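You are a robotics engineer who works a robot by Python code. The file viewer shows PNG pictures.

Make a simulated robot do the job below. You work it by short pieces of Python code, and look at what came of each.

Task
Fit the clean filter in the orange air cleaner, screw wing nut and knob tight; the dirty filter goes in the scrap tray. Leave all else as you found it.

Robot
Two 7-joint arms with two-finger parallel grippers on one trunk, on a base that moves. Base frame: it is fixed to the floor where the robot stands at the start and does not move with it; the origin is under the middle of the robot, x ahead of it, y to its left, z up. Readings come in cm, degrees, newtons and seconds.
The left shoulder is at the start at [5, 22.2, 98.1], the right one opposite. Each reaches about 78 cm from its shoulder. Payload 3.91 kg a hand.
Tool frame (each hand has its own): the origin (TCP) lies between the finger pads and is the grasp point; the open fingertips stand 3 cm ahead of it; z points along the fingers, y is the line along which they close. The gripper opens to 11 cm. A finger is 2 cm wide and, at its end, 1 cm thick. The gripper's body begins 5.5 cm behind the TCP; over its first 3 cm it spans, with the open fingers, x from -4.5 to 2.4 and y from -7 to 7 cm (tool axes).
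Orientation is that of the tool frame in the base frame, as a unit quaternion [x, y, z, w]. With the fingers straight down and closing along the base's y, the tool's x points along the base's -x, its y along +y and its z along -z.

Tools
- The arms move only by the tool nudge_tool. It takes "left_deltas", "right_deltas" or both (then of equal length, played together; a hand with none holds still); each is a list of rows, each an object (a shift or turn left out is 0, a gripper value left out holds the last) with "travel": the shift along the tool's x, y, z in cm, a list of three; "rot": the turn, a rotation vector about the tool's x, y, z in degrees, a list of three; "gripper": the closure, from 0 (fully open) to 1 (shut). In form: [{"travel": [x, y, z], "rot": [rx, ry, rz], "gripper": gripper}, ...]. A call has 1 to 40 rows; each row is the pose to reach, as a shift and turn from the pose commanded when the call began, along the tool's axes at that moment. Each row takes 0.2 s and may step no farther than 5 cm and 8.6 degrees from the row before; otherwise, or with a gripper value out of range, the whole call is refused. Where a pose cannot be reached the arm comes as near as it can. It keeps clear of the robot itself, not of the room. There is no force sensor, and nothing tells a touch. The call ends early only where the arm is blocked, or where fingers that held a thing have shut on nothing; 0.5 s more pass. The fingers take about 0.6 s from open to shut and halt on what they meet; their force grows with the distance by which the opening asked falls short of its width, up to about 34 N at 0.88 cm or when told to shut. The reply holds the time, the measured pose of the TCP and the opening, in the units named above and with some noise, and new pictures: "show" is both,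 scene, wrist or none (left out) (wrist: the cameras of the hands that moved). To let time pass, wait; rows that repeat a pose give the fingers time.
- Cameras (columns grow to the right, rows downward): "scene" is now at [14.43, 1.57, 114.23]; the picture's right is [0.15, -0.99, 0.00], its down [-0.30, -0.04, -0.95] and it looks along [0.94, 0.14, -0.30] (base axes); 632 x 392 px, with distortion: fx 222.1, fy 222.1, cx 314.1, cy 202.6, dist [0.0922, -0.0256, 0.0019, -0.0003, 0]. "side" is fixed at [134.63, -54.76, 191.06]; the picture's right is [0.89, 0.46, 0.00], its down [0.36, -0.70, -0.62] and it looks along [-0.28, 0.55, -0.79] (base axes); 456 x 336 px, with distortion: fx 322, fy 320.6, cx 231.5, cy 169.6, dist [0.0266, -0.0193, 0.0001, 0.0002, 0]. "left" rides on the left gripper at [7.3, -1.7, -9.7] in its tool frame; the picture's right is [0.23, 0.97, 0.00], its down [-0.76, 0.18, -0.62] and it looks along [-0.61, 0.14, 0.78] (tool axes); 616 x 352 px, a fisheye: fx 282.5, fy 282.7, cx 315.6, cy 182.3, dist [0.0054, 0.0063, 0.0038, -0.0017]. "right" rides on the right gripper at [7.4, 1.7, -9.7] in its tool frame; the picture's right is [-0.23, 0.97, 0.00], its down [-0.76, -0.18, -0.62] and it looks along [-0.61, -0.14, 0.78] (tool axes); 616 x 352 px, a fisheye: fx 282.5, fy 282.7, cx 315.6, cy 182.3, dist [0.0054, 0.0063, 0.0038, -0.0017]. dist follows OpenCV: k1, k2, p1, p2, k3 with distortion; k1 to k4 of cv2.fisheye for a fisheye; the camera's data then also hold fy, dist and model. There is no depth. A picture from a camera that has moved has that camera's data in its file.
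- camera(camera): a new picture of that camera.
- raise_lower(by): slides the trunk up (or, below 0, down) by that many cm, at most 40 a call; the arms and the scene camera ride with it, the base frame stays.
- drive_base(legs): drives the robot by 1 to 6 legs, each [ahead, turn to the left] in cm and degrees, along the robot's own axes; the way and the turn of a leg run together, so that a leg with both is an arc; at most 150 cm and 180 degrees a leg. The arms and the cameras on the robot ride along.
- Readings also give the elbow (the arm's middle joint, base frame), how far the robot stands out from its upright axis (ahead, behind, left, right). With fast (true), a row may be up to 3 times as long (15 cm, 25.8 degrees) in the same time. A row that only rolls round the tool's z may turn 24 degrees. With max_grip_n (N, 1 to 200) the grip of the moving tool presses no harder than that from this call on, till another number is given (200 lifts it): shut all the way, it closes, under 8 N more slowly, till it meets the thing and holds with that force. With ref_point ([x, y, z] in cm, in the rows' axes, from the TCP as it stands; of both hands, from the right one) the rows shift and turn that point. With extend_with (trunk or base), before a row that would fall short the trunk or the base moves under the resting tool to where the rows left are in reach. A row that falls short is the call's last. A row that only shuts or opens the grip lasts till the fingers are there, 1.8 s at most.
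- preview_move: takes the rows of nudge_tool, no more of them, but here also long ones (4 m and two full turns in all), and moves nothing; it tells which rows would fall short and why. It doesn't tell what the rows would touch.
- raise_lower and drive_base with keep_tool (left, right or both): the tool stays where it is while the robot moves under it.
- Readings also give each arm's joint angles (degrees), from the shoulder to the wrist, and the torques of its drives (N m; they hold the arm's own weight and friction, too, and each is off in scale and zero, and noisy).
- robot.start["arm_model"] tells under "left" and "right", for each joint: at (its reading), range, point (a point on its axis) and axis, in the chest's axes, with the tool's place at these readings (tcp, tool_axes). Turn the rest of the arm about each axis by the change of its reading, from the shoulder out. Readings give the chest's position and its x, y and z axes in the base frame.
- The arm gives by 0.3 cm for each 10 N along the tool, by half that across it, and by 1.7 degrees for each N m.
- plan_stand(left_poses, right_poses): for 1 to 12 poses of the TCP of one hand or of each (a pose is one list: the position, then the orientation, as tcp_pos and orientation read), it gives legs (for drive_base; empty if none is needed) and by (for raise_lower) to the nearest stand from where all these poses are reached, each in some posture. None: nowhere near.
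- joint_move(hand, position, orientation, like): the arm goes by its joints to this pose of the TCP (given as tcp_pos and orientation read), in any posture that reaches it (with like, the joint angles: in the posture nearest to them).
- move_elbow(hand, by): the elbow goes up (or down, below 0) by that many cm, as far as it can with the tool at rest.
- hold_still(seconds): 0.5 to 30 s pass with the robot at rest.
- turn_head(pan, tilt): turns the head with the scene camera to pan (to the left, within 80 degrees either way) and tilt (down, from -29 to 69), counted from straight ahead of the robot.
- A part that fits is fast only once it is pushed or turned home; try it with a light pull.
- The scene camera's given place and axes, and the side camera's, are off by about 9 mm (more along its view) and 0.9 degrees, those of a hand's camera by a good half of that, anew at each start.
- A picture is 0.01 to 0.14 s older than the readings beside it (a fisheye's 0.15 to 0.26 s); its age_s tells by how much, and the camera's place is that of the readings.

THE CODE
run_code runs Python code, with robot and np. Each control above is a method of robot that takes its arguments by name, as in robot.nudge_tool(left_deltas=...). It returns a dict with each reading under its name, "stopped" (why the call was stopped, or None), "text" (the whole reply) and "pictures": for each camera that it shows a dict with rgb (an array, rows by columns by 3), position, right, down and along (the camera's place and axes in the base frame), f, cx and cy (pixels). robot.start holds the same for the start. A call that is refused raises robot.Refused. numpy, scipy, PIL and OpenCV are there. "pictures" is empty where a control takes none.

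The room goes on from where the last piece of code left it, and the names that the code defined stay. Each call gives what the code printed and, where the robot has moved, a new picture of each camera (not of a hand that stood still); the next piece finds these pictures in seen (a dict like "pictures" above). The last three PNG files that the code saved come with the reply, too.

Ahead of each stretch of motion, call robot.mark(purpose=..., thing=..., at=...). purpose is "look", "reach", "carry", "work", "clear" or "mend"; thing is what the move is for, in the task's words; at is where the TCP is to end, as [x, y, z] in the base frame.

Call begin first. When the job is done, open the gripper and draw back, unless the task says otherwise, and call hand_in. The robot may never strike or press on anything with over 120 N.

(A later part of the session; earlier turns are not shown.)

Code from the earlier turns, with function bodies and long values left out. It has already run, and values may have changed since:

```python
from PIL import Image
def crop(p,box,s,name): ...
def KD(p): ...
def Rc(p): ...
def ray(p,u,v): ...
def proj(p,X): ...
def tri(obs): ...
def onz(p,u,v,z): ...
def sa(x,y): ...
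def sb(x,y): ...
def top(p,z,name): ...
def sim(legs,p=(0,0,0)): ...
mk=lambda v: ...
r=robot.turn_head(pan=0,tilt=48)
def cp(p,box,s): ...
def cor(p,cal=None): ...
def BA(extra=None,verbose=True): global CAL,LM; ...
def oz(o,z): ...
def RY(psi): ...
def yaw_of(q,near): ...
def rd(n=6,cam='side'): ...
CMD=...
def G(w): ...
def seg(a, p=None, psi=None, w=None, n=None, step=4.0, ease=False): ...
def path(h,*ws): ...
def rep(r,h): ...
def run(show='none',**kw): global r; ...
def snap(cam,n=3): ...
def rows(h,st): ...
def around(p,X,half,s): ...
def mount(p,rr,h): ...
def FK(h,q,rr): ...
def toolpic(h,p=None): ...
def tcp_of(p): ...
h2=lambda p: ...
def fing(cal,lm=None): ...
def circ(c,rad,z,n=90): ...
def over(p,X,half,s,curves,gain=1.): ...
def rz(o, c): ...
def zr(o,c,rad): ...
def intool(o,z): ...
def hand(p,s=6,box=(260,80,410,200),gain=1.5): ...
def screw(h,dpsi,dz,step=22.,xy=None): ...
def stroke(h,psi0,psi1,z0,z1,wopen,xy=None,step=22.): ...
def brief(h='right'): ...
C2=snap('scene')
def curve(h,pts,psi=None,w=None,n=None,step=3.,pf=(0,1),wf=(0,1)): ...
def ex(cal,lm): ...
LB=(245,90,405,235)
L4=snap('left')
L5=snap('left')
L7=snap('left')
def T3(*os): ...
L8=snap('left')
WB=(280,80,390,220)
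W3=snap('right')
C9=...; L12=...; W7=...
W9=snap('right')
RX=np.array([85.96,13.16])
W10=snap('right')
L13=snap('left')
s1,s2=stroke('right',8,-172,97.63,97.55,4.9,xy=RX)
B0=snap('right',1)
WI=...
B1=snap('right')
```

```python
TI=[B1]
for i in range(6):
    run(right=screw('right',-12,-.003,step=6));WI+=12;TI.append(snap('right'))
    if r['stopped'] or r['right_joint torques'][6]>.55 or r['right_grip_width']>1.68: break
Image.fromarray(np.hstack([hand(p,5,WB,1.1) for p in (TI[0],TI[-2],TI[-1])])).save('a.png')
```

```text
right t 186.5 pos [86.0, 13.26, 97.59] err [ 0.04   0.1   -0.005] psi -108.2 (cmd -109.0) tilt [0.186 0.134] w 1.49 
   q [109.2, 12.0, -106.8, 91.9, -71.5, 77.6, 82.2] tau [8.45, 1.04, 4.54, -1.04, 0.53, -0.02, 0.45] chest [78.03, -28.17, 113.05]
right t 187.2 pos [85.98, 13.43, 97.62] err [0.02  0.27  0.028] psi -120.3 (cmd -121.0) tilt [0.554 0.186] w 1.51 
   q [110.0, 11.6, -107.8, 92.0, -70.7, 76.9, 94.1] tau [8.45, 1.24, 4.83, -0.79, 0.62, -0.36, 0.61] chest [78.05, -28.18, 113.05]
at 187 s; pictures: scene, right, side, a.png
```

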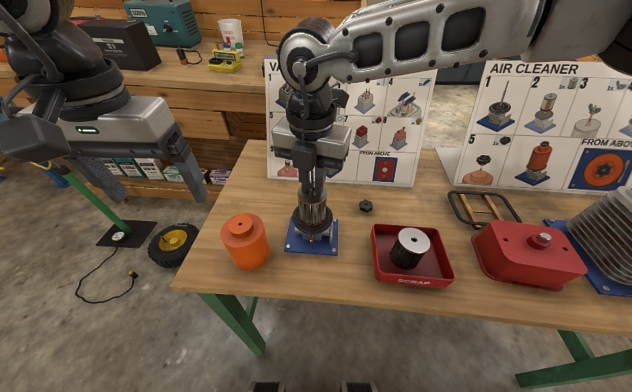

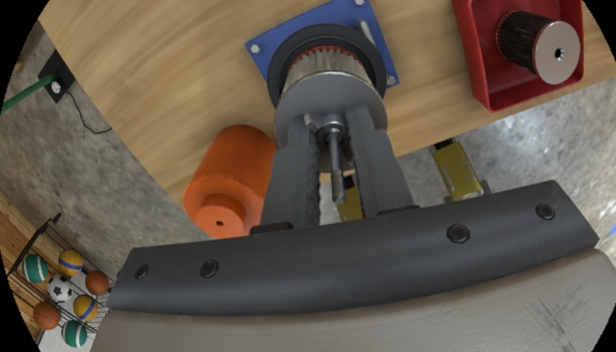

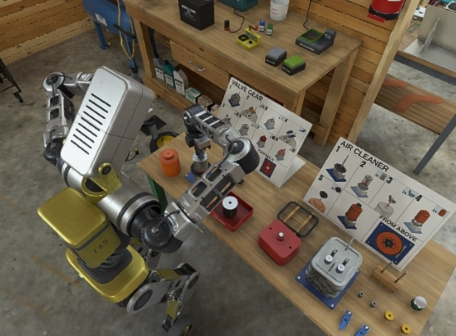

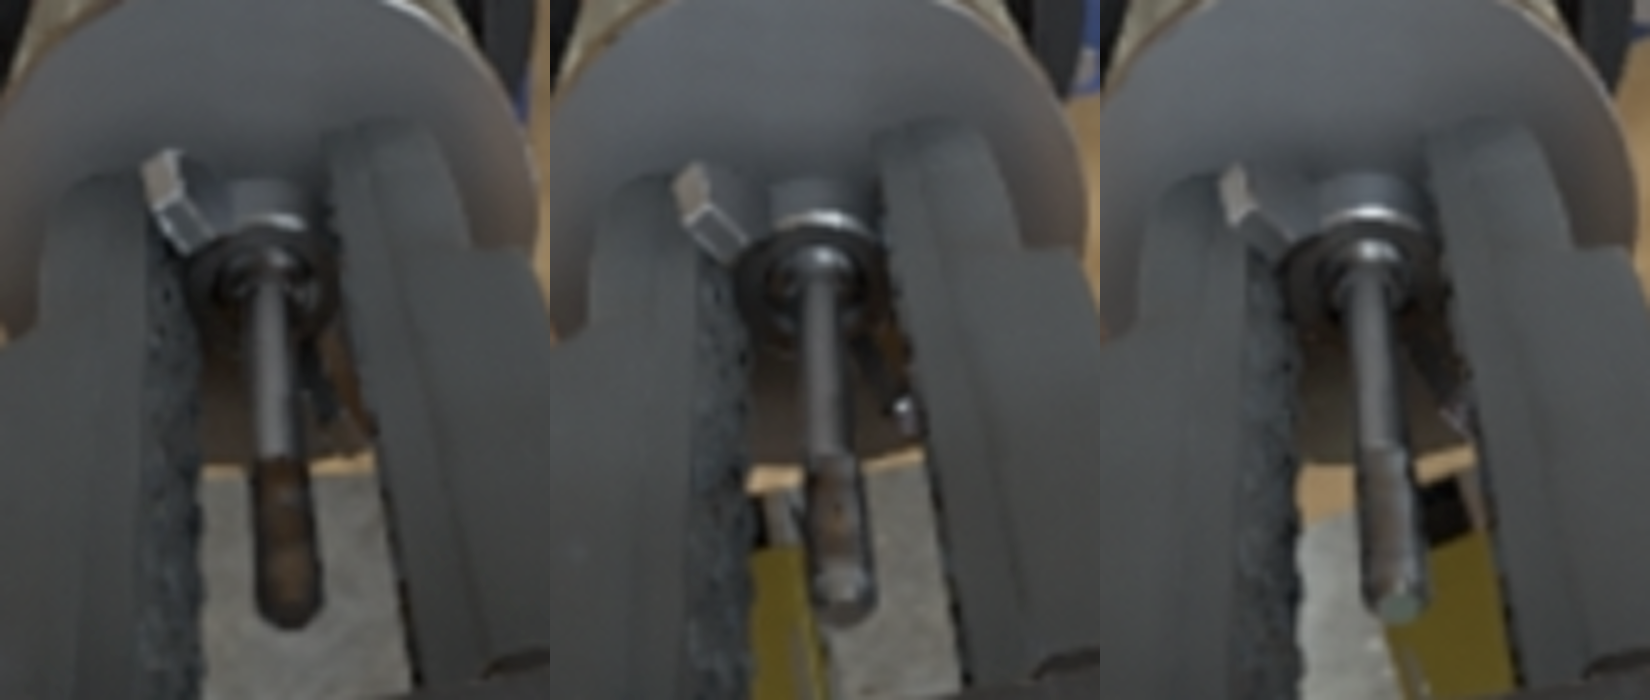

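```python
for p,w,h,ps in zip(TI,[(163,180),(692-550,190),(1237-1100,196)],[(263,277),(813-550,277),(1366-1100,273)],[-96.8,-108.2,-120.3]):
    f=cp(p,WB[:2],5);X=intool(f(*w),1.7)-intool(f(*h),2.45);lag=np.degrees(np.arctan2(X[1],X[0]));print(lag,ps-lag)
```

```text
-21.322778765970945 -75.47722123402906
-28.23347191904537 -79.96652808095463
-32.377022594817156 -87.92297740518285
at 187 s; pictures: none, as the robot has not moved
```

```python
run(right=screw('right',-12,-.003,step=6));TI.append(snap('right'))
Image.fromarray(np.hstack([hand(p,5,WB,1.1) for p in (TI[-2],TI[-1])])).save('a.png')
```

```text
right t 187.9 pos [85.99, 13.41, 97.62] err [0.03  0.25  0.031] psi -131.6 (cmd -133.0) tilt [0.115 0.303] w 1.59 
   q [110.7, 11.6, -108.6, 92.2, -69.9, 76.0, 105.3] tau [7.67, 1.92, 4.18, -0.91, 0.72, -0.09, 0.79] chest [78.03, -28.17, 113.06]
at 188 s; pictures: scene, right, side, a.png
```

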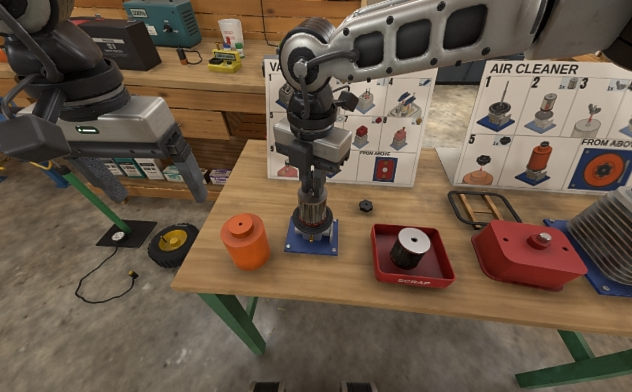

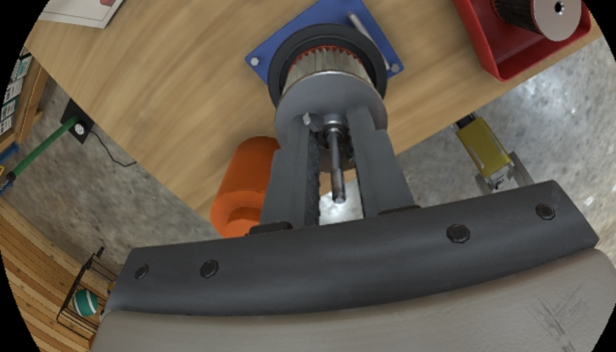

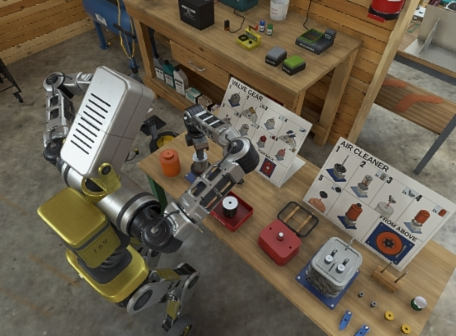

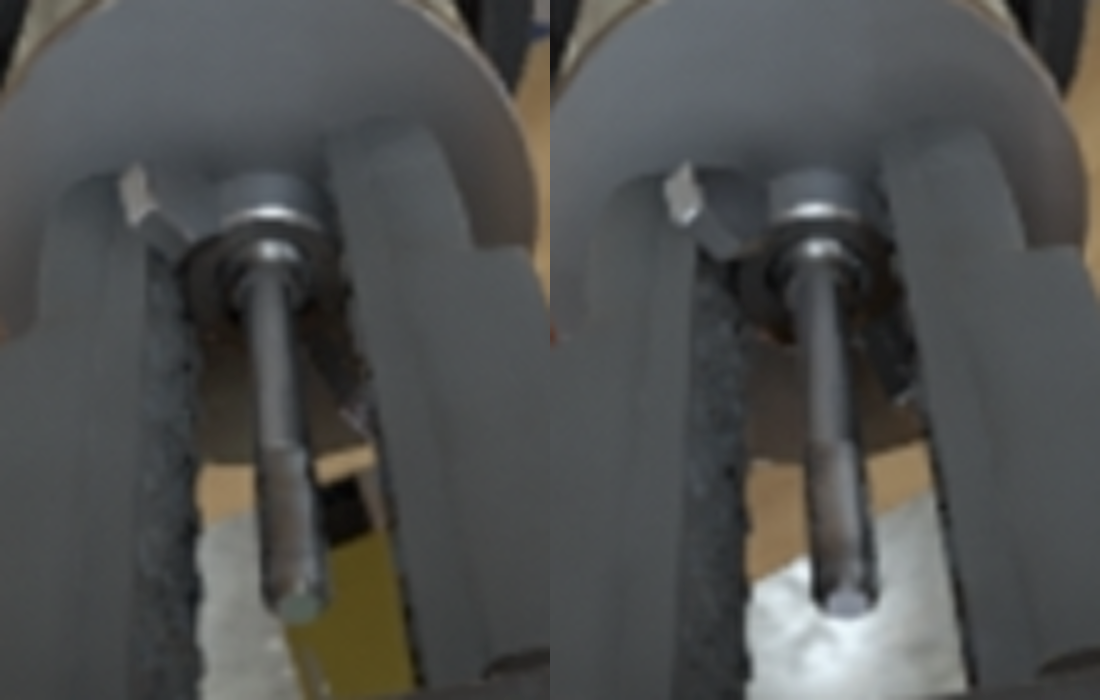

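```python
Hc=T3((L8,245+(958-640+.5)/4-.5,90+495.5/4-.5),(L12,225,101),(W7,467,124.6),(C9,241.3,224.3));print(Hc)
print('was in hand',intool(cp(L5,LB[:2],7)(556,820),-1.2))
robot.mark(purpose='clear',thing='wing nut',at=[108,12,104])
run(right=path('right',dict(w=5.0),dict(p=[*RX,104.6],n=4)));W11=snap('right')
robot.mark(purpose='reach',thing='orange air cleaner cover',at=[71.85,11,89.8])
sr=curve('right',[[92,12.9,105.5],[108,12,104]],n=12)
ps=np.linspace(CMD['right']['psi'],77.8,27)[1:]
sr=curve('right',[[92,12.9,105.5],[108,12,104]],psi=77.8,n=26)
cq=np.array([71.75,11.05])
sl=path('left',dict(n=12))+curve('left',[[69.5,10.8,101],[*cq,96],[*cq,89.85]],n=14)
t=robot.preview_move(right_deltas=rows('right',sr),left_deltas=rows('left',sl))['text'];print(t)
if 'short' not in t:
    run(left=sl,right=sr);M1=snap('left');C10=snap('scene');R1=snap('right')
    Image.fromarray(np.hstack([hand(L7,4,LB,1.2),hand(M1,4,LB,1.2)])).save('a.png')
    Image.fromarray(np.hstack([hand(L7,4,(0,100,180,352),1.2),hand(M1,4,(0,100,180,352),1.2)])).save('b.png')
```

```text
(array([71.978, 11.111, 90.68 ]), [0.11, 0.08, 0.07, 0.18])
was in hand [-0.019 -0.    -1.2  ]
right t 189.5 pos [86.1, 13.17, 104.31] err [ 0.14  0.01 -0.29] psi -133.3 (cmd -133.0) tilt [0.105 0.045] w 4.95 
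   q [116.5, 12.4, -103.8, 89.6, -64.1, 83.4, 104.5] tau [8.41, 1.72, 4.34, -1.91, -0.09, 0.0, 0.08] chest [78.02, -28.2, 113.05]
every row is in reach
left t 195.2 pos [71.78, 10.99, 90.03] err [ 0.03 -0.06  0.18] psi 79.0 (cmd 79.0) tilt [-0.161  0.016] w 9.82 
   q [89.0, 42.7, -97.3, 118.2, -94.5, 83.5, -104.2] tau [10.66, 0.31, 5.36, 0.29, -0.02, -0.07, 0.11] chest [78.03, -28.2, 113.07]
right t 195.2 pos [107.96, 12.0, 103.93] err [-0.04  0.   -0.07] psi 78.1 (cmd 77.8) tilt [0.178 0.144] w 4.95 
   q [102.9, 47.2, -88.8, 98.1, -79.8, 99.3, -127.4] tau [7.67, 0.23, 5.1, -0.68, -0.08, -0.1, 0.07] chest [78.03, -28.2, 113.07]
at 195 s; pictures: scene, right, left, side, a.png, b.png
```

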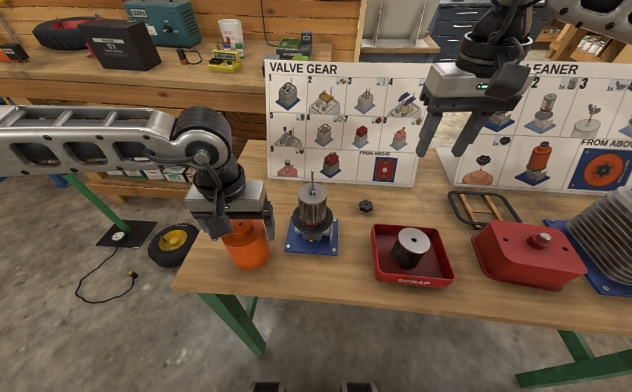

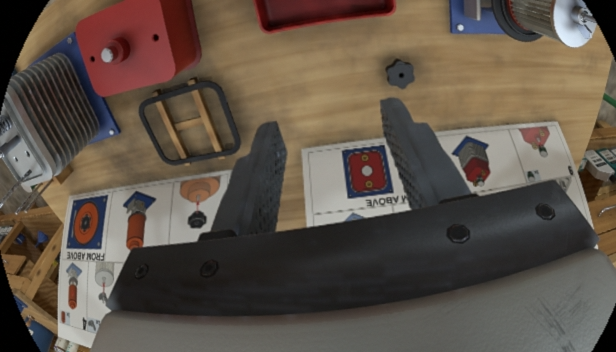

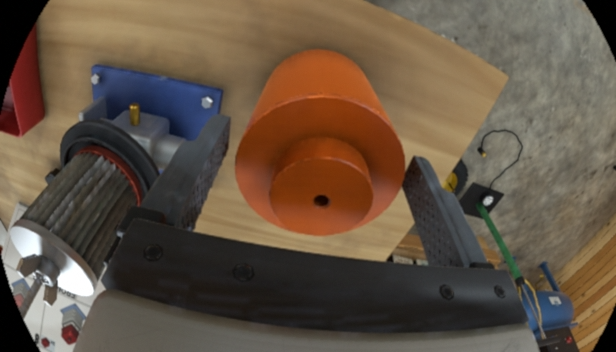

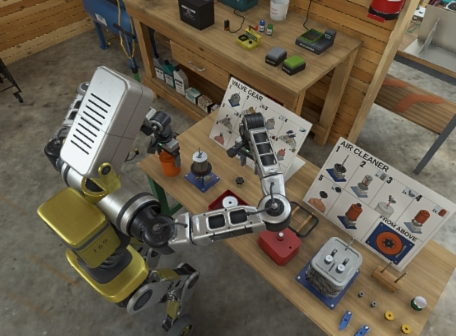

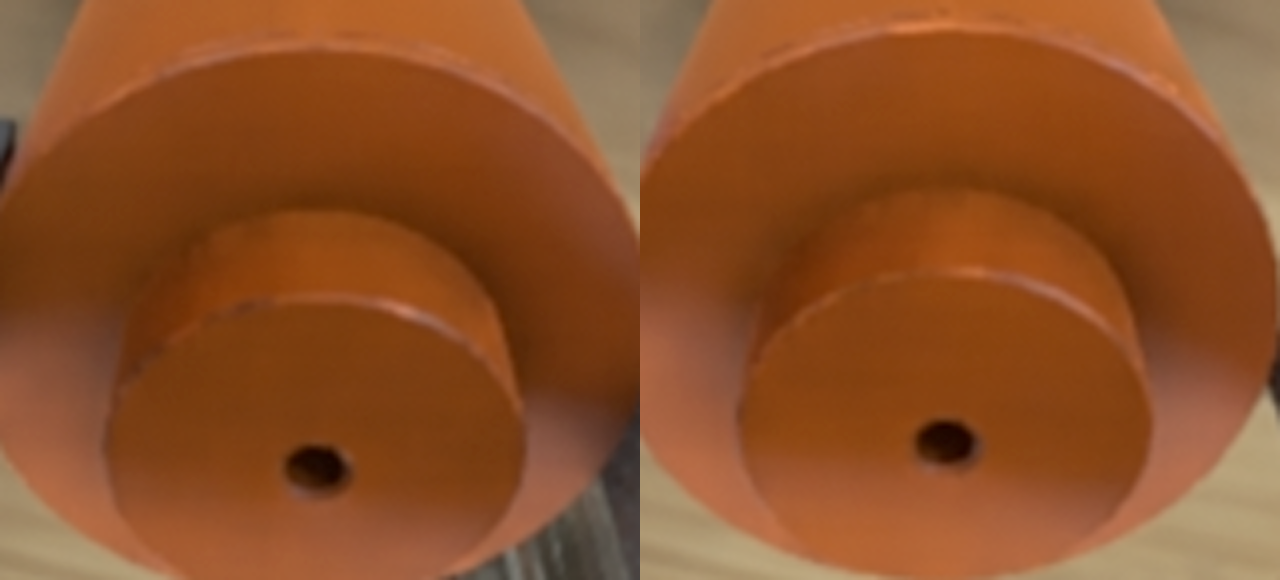

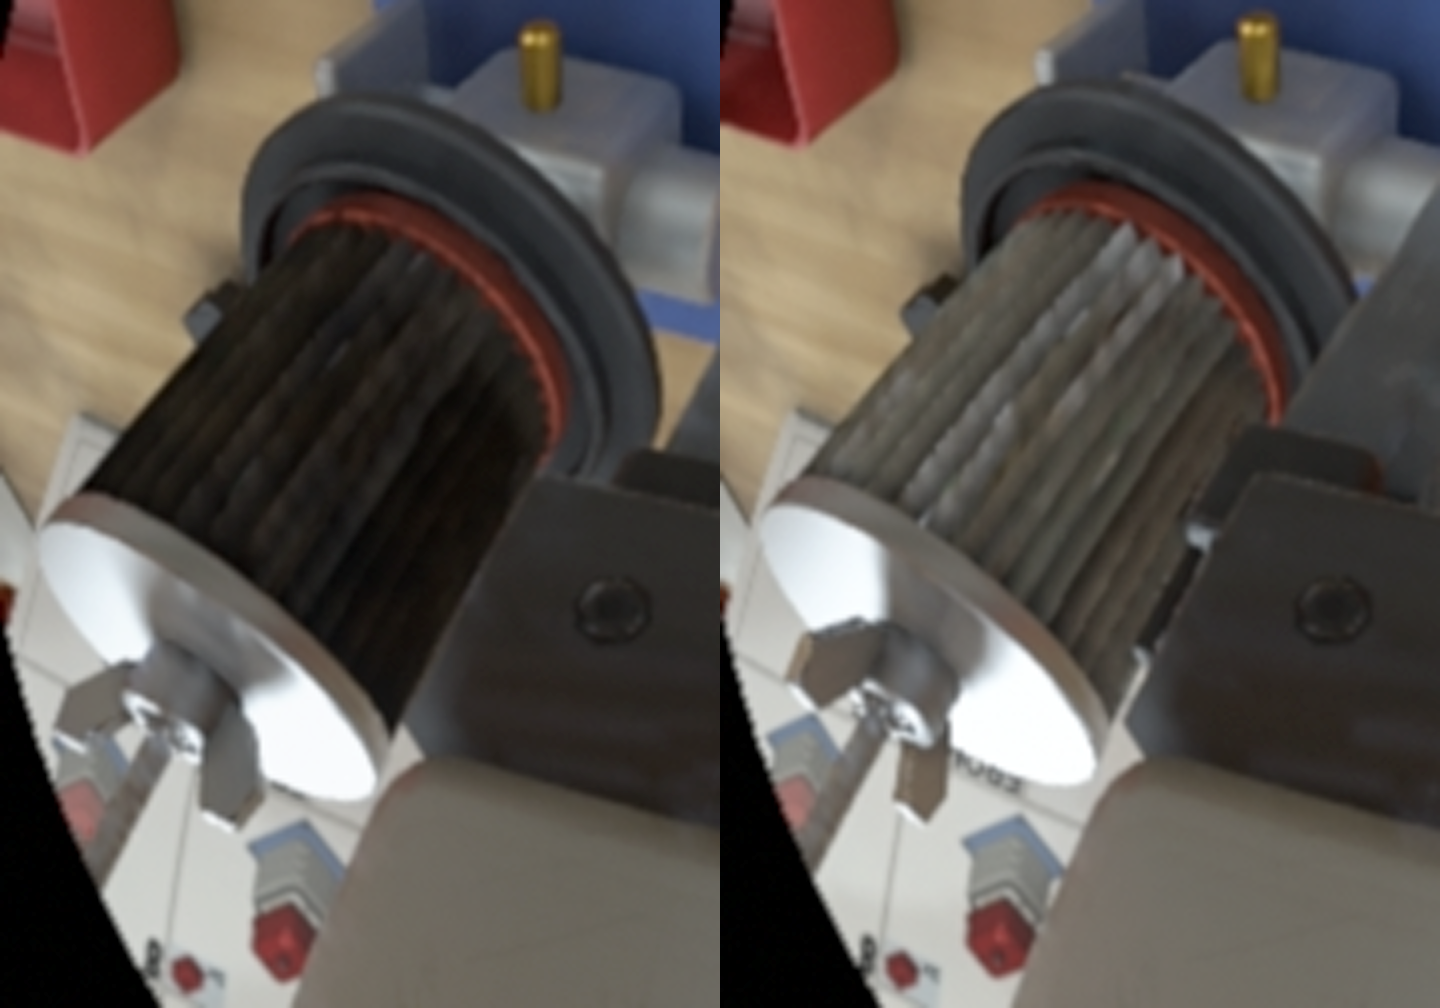

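```python
run(left=path('left',dict(w=0)),max_grip_n=25);M2=snap('left')
Image.fromarray(np.hstack([hand(L5,4,LB,1.2),hand(M2,4,LB,1.2)])).save('a.png')
HB=(305,185,345,225)
Image.fromarray(np.hstack([hand(L5,14,HB,1.4),hand(L7,14,HB,1.4),hand(M2,14,HB,1.4)])).save('b.png')
```

```text
left t 196.5 pos [71.77, 10.99, 90.01] err [ 0.02 -0.06  0.16] psi 78.8 (cmd 79.0) tilt [-0.089 -0.073] w 7.86 
   q [89.0, 42.7, -97.3, 118.2, -94.5, 83.4, -104.2] tau [10.78, -0.22, 5.09, 0.06, -0.07, -0.02, 0.11] chest [78.02, -28.2, 113.07]
at 197 s; pictures: scene, left, side, a.png, b.png
```

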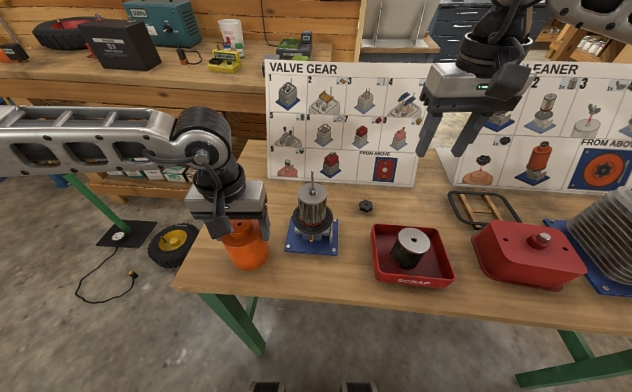

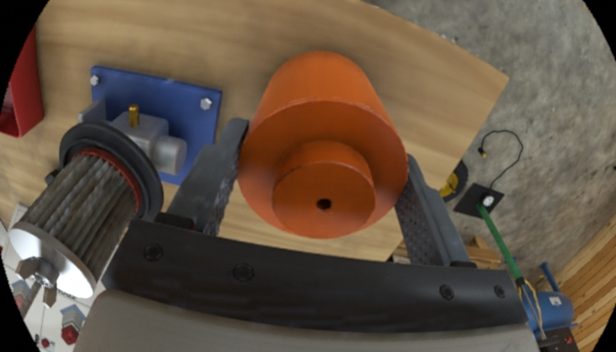

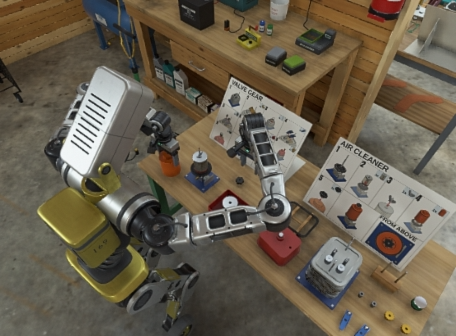

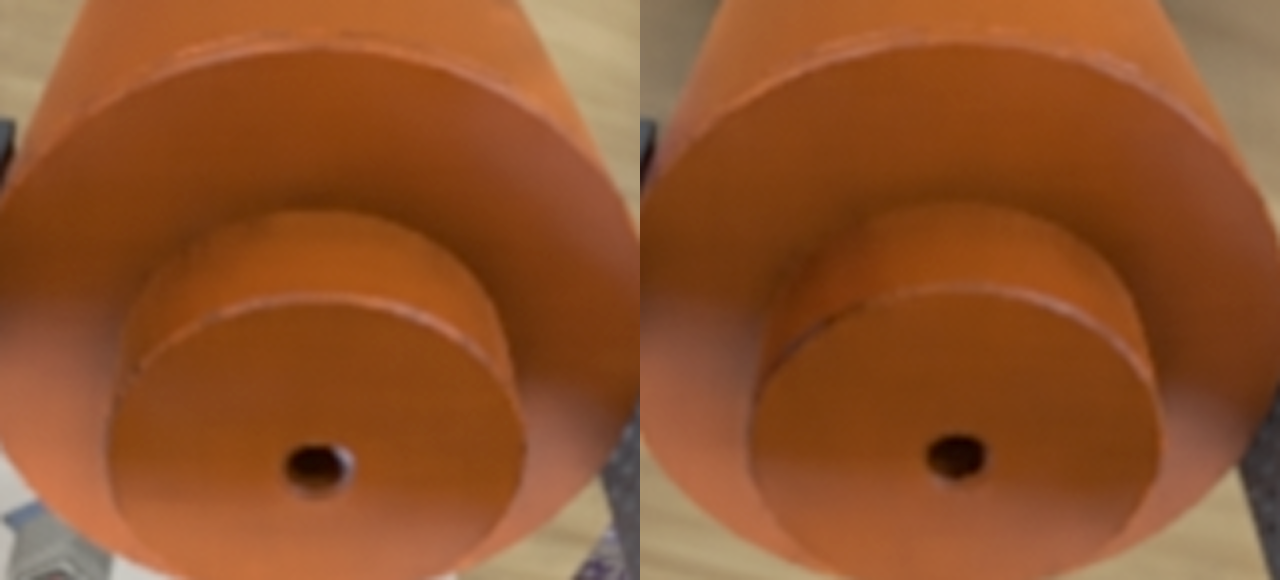

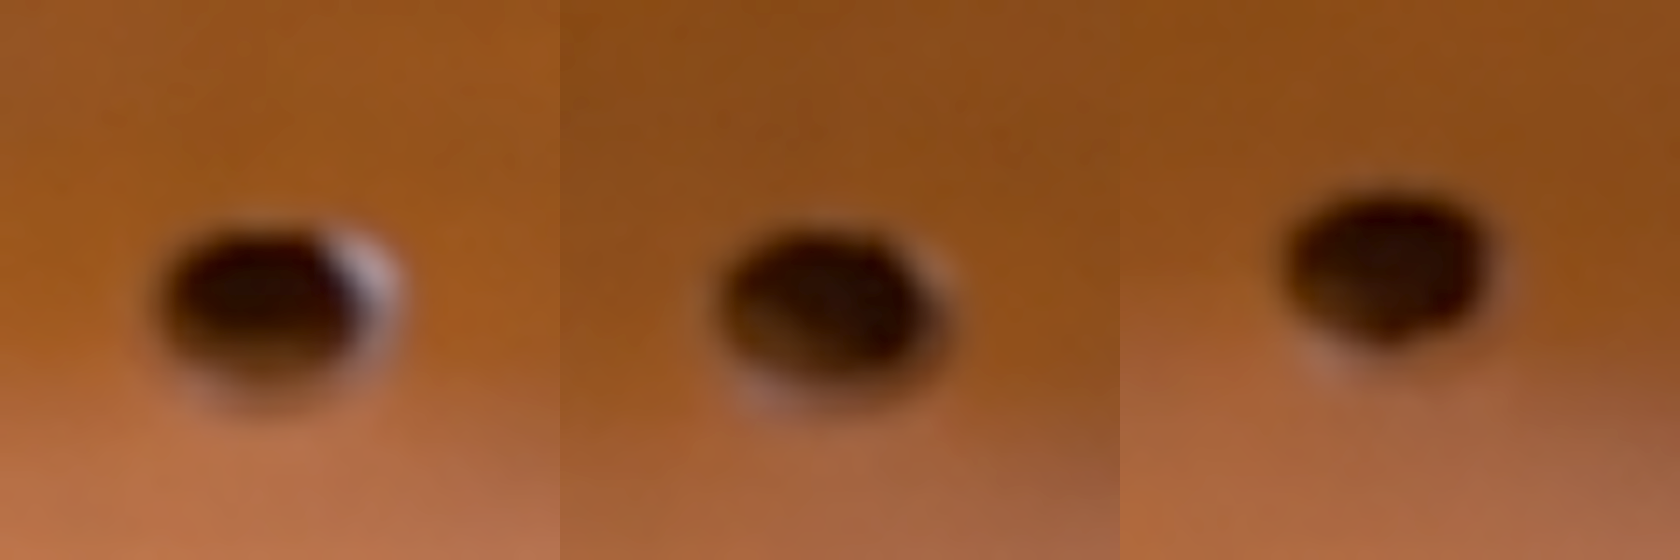

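```python
print(intool(cp(L5,HB[:2],14)(275,315),-1.2),intool(cp(M2,HB[:2],14)(1393-1120,276),-1.02))
robot.mark(purpose='carry',thing='orange air cleaner cover',at=[86.05,13.12,97.4])
q=np.array([85.95,13.11])
st=curve('left',[[*cq,102],[73.2,11.3,109.5],[79,12.1,112.6],[*q,111.6]],n=13)
t=robot.preview_move(left_deltas=rows('left',st))['text'];print(t)
if 'short' not in t:
    run(left=st)
    if np.linalg.norm(brief('left'))<.5 and r['left_grip_width']>7.7:
        run(left=path('left',dict(p=[*q,101],n=4),dict(p=[*q,99.7],n=2)))
    M3=snap('left');C11=snap('scene')
    Image.fromarray(np.hstack([hand(L4,4,(230,0,410,245),1.2),hand(M3,4,(230,0,410,245),1.2)])).save('a.png');print(tcp_of(M3)[0])
```

```text
[-0.034  0.011 -1.2  ] [-0.047  0.013 -1.02 ]
every row is in reach
left t 199.6 pos [86.02, 13.0, 111.61] err [ 0.07 -0.11  0.01] psi 78.8 (cmd 79.0) tilt [-0.089 -0.073] w 7.86 
   q [113.7, 12.2, -87.8, 83.0, -67.7, 99.9, -106.8] tau [11.92, 1.73, 5.58, -1.7, -0.12, -0.15, 0.11] chest [77.93, -28.15, 112.96]
left t 201.2 pos [85.97, 13.13, 99.62] err [ 0.02  0.02 -0.08] psi 78.8 (cmd 79.0) tilt [-0.089 -0.073] w 7.86 
   q [103.2, 14.7, -95.6, 92.6, -77.4, 87.4, -103.0] tau [12.89, 0.41, 6.02, -1.69, -0.08, 0.02, 0.02] chest [77.94, -28.15, 112.97]
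[85.902 13.161 99.736]
at 201 s; pictures: scene, left, side, a.png
```

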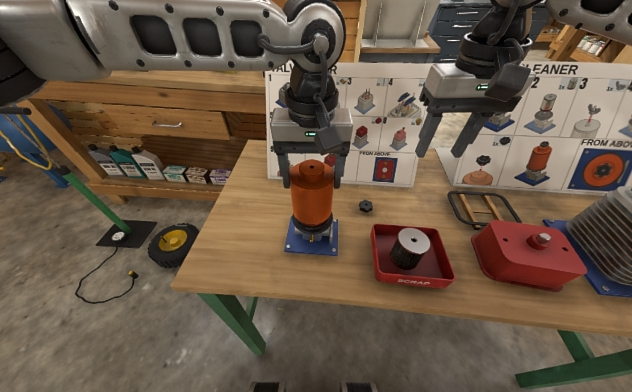

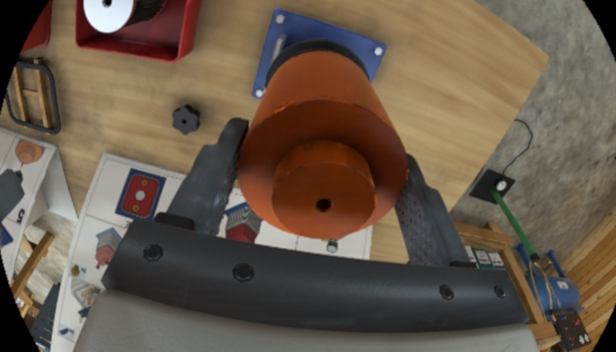

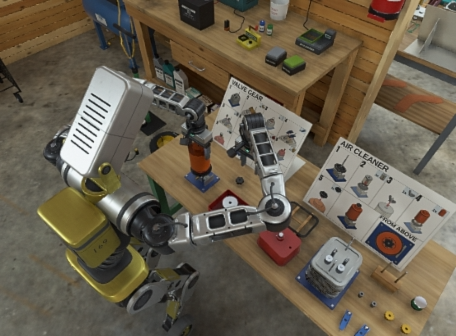

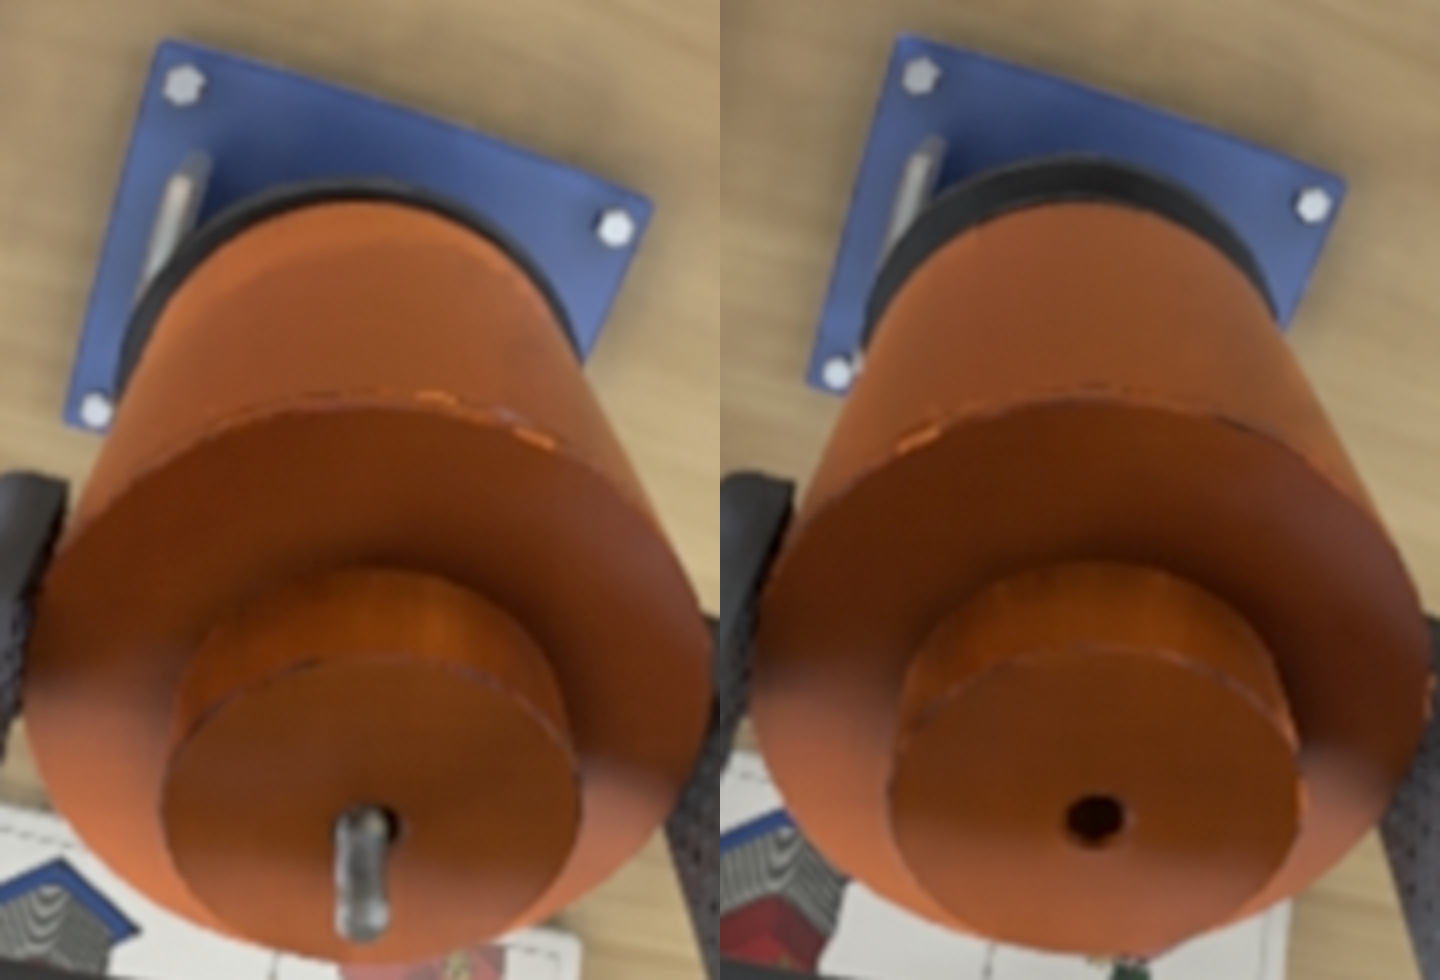

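```python
q=np.array([85.96,13.09])
run(left=path('left',dict(p=[*q,98.55],n=3)));M4=snap('left')
Image.fromarray(hand(M4,7,LB,1.2)).save('a.png')
```

```text
left t 202.2 pos [86.0, 12.94, 98.61] err [ 0.04 -0.15  0.06] psi 78.8 (cmd 79.0) tilt [-0.089 -0.073] w 7.86 
   q [102.2, 14.6, -96.3, 92.9, -78.3, 86.5, -102.6] tau [13.18, 1.02, 5.99, -1.23, -0.13, -0.12, 0.09] chest [77.93, -28.15, 112.97]
at 202 s; pictures: scene, left, side, a.png
```

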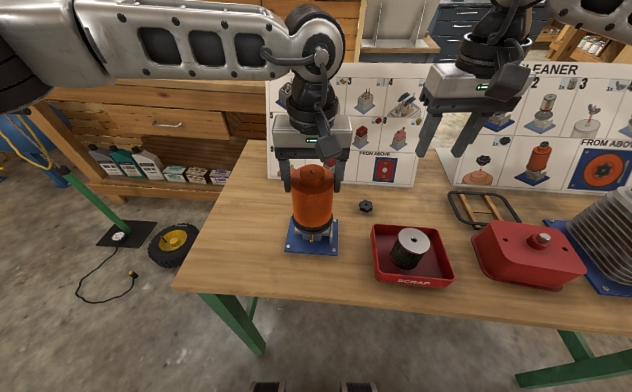

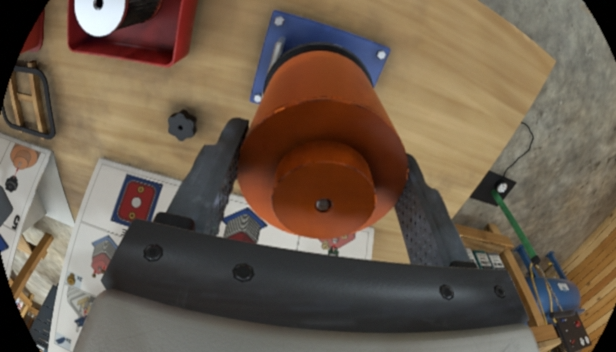

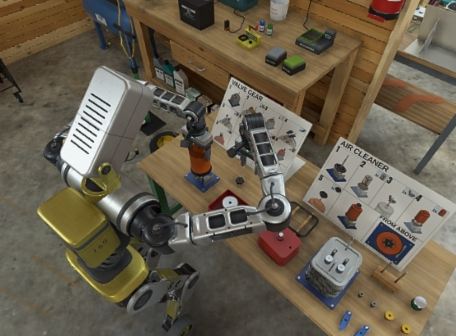

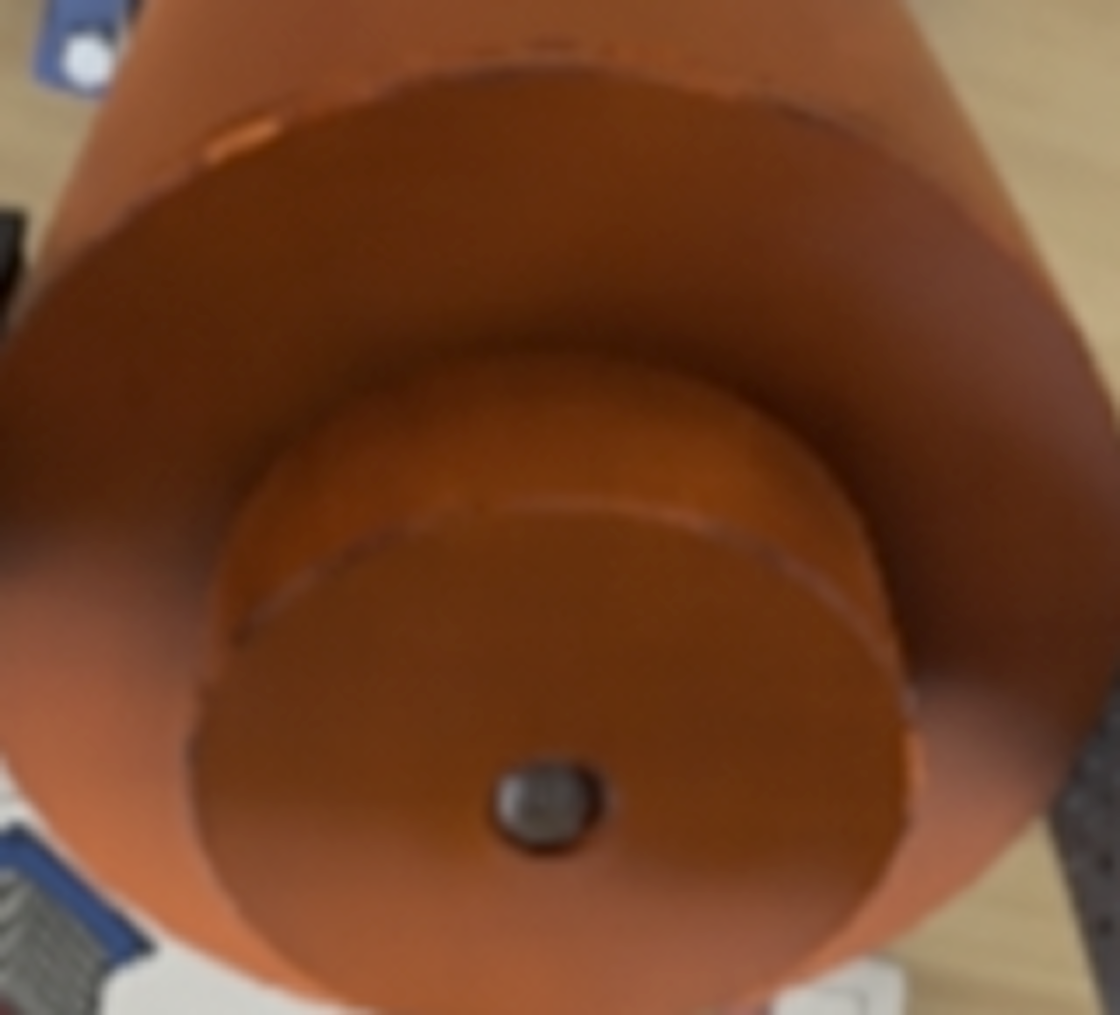

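```python
robot.mark(purpose='work',thing='orange air cleaner cover',at=[86.03,13.05,97.35])
run(left=path('left',dict(p=[q[0],q[1]-.02,97.1],n=4)));M5=snap('left');C12=snap('scene')
Image.fromarray(np.hstack([hand(L4,4,(230,0,410,245),1.2),hand(M5,4,(230,0,410,245),1.2)])).save('a.png')
Image.fromarray(np.hstack([hand(C2,9,(275,160,350,250),1.3),hand(C12,9,(275,160,350,250),1.3)])).save('b.png')
```

```text
left t 203.1 pos [85.86, 12.93, 97.4] err [-0.1  -0.14  0.3 ] psi 78.8 (cmd 79.0) tilt [0. 0.] w 7.86 
   q [101.0, 14.6, -97.1, 93.3, -79.7, 85.3, -102.4] tau [11.36, 0.15, 4.81, -1.31, -0.11, -0.25, 0.04] chest [77.93, -28.16, 112.98]
at 203 s; pictures: scene, left, side, a.png, b.png
```

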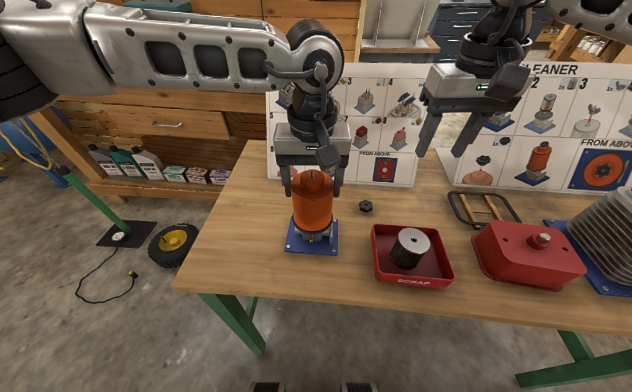

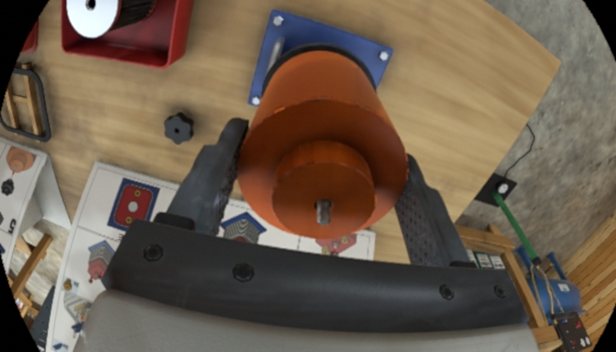

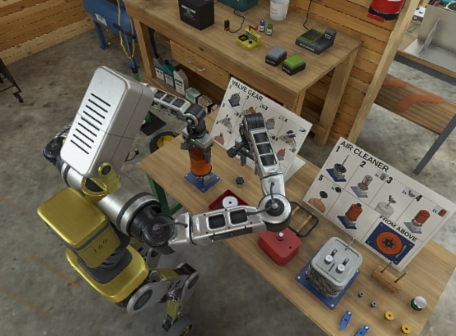

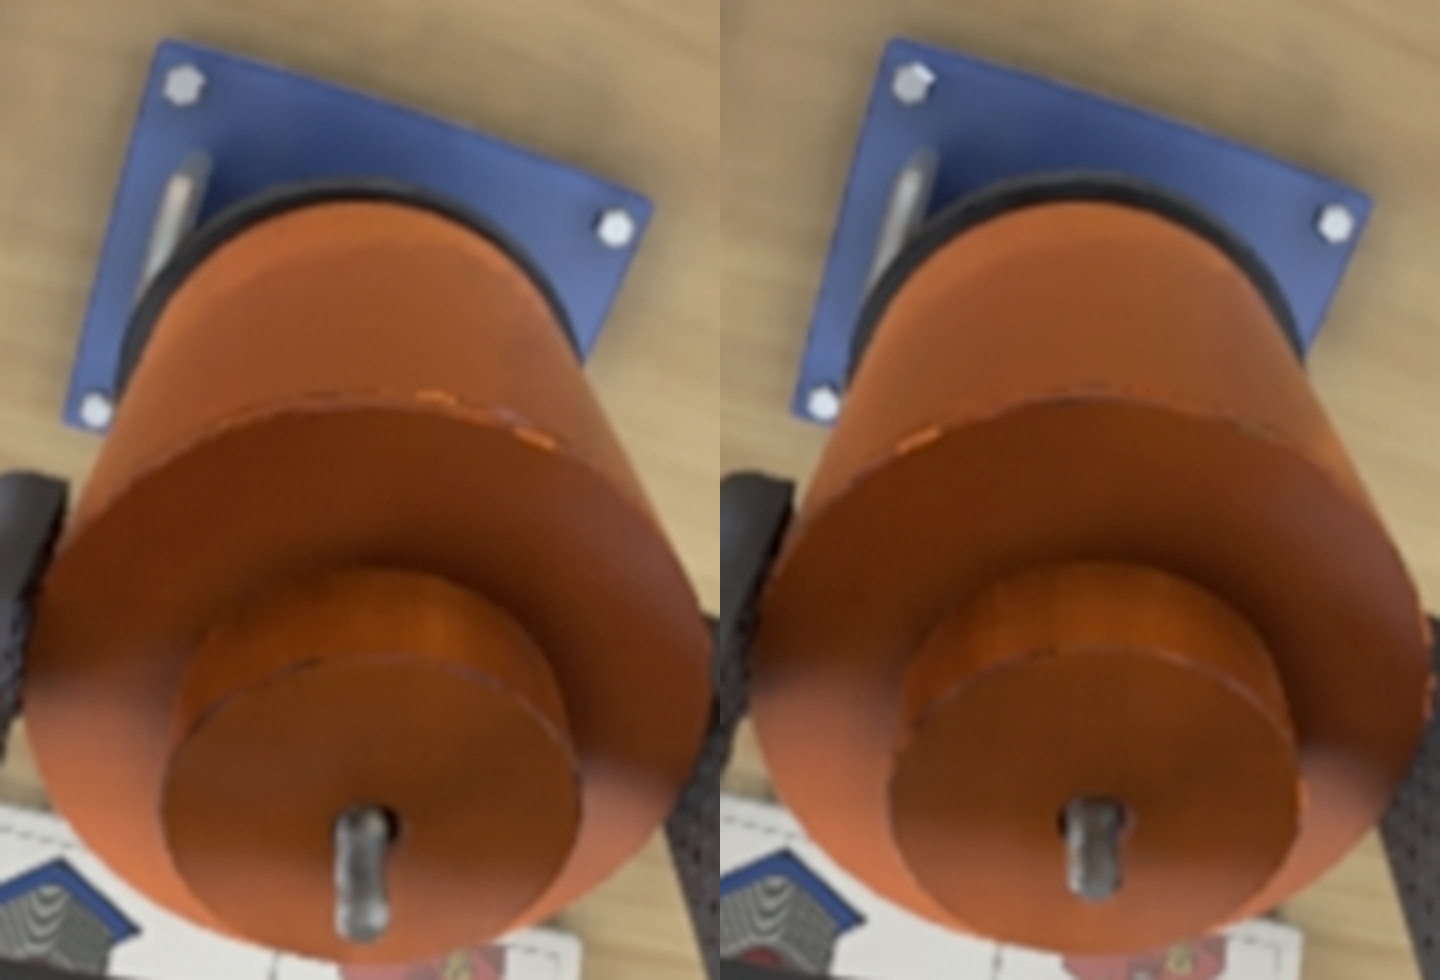

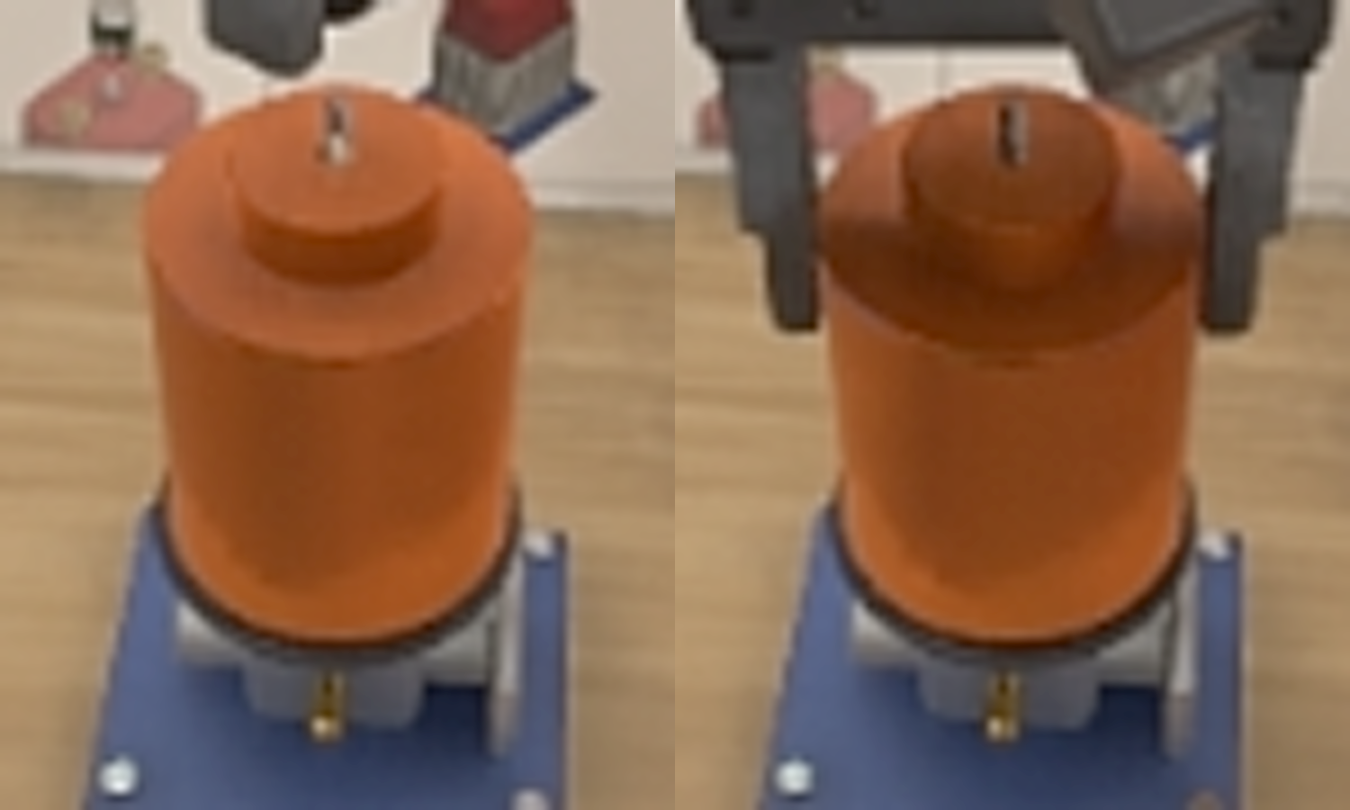

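```python
run(left=path('left',dict(p=[q[0]+.03,q[1]-.05,96.75],n=2)));M6=snap('left');C13=snap('scene')
Image.fromarray(np.hstack([hand(L4,4,(230,0,410,245),1.2),hand(M6,4,(230,0,410,245),1.2)])).save('a.png')
Image.fromarray(np.hstack([hand(C2,9,(275,160,350,250),1.3),hand(C13,9,(275,160,350,250),1.3)])).save('b.png')
```

```text
left t 203.8 pos [86.03, 12.94, 97.33] err [ 0.04 -0.1   0.58] psi 78.9 (cmd 79.0) tilt [-0.161  0.016] w 7.86 
   q [100.8, 14.4, -97.1, 92.9, -79.7, 85.3, -102.6] tau [8.22, -0.7, 2.56, -1.28, -0.46, -0.66, 0.05] chest [78.14, -28.29, 113.15]
at 204 s; pictures: scene, side, a.png, b.png
```

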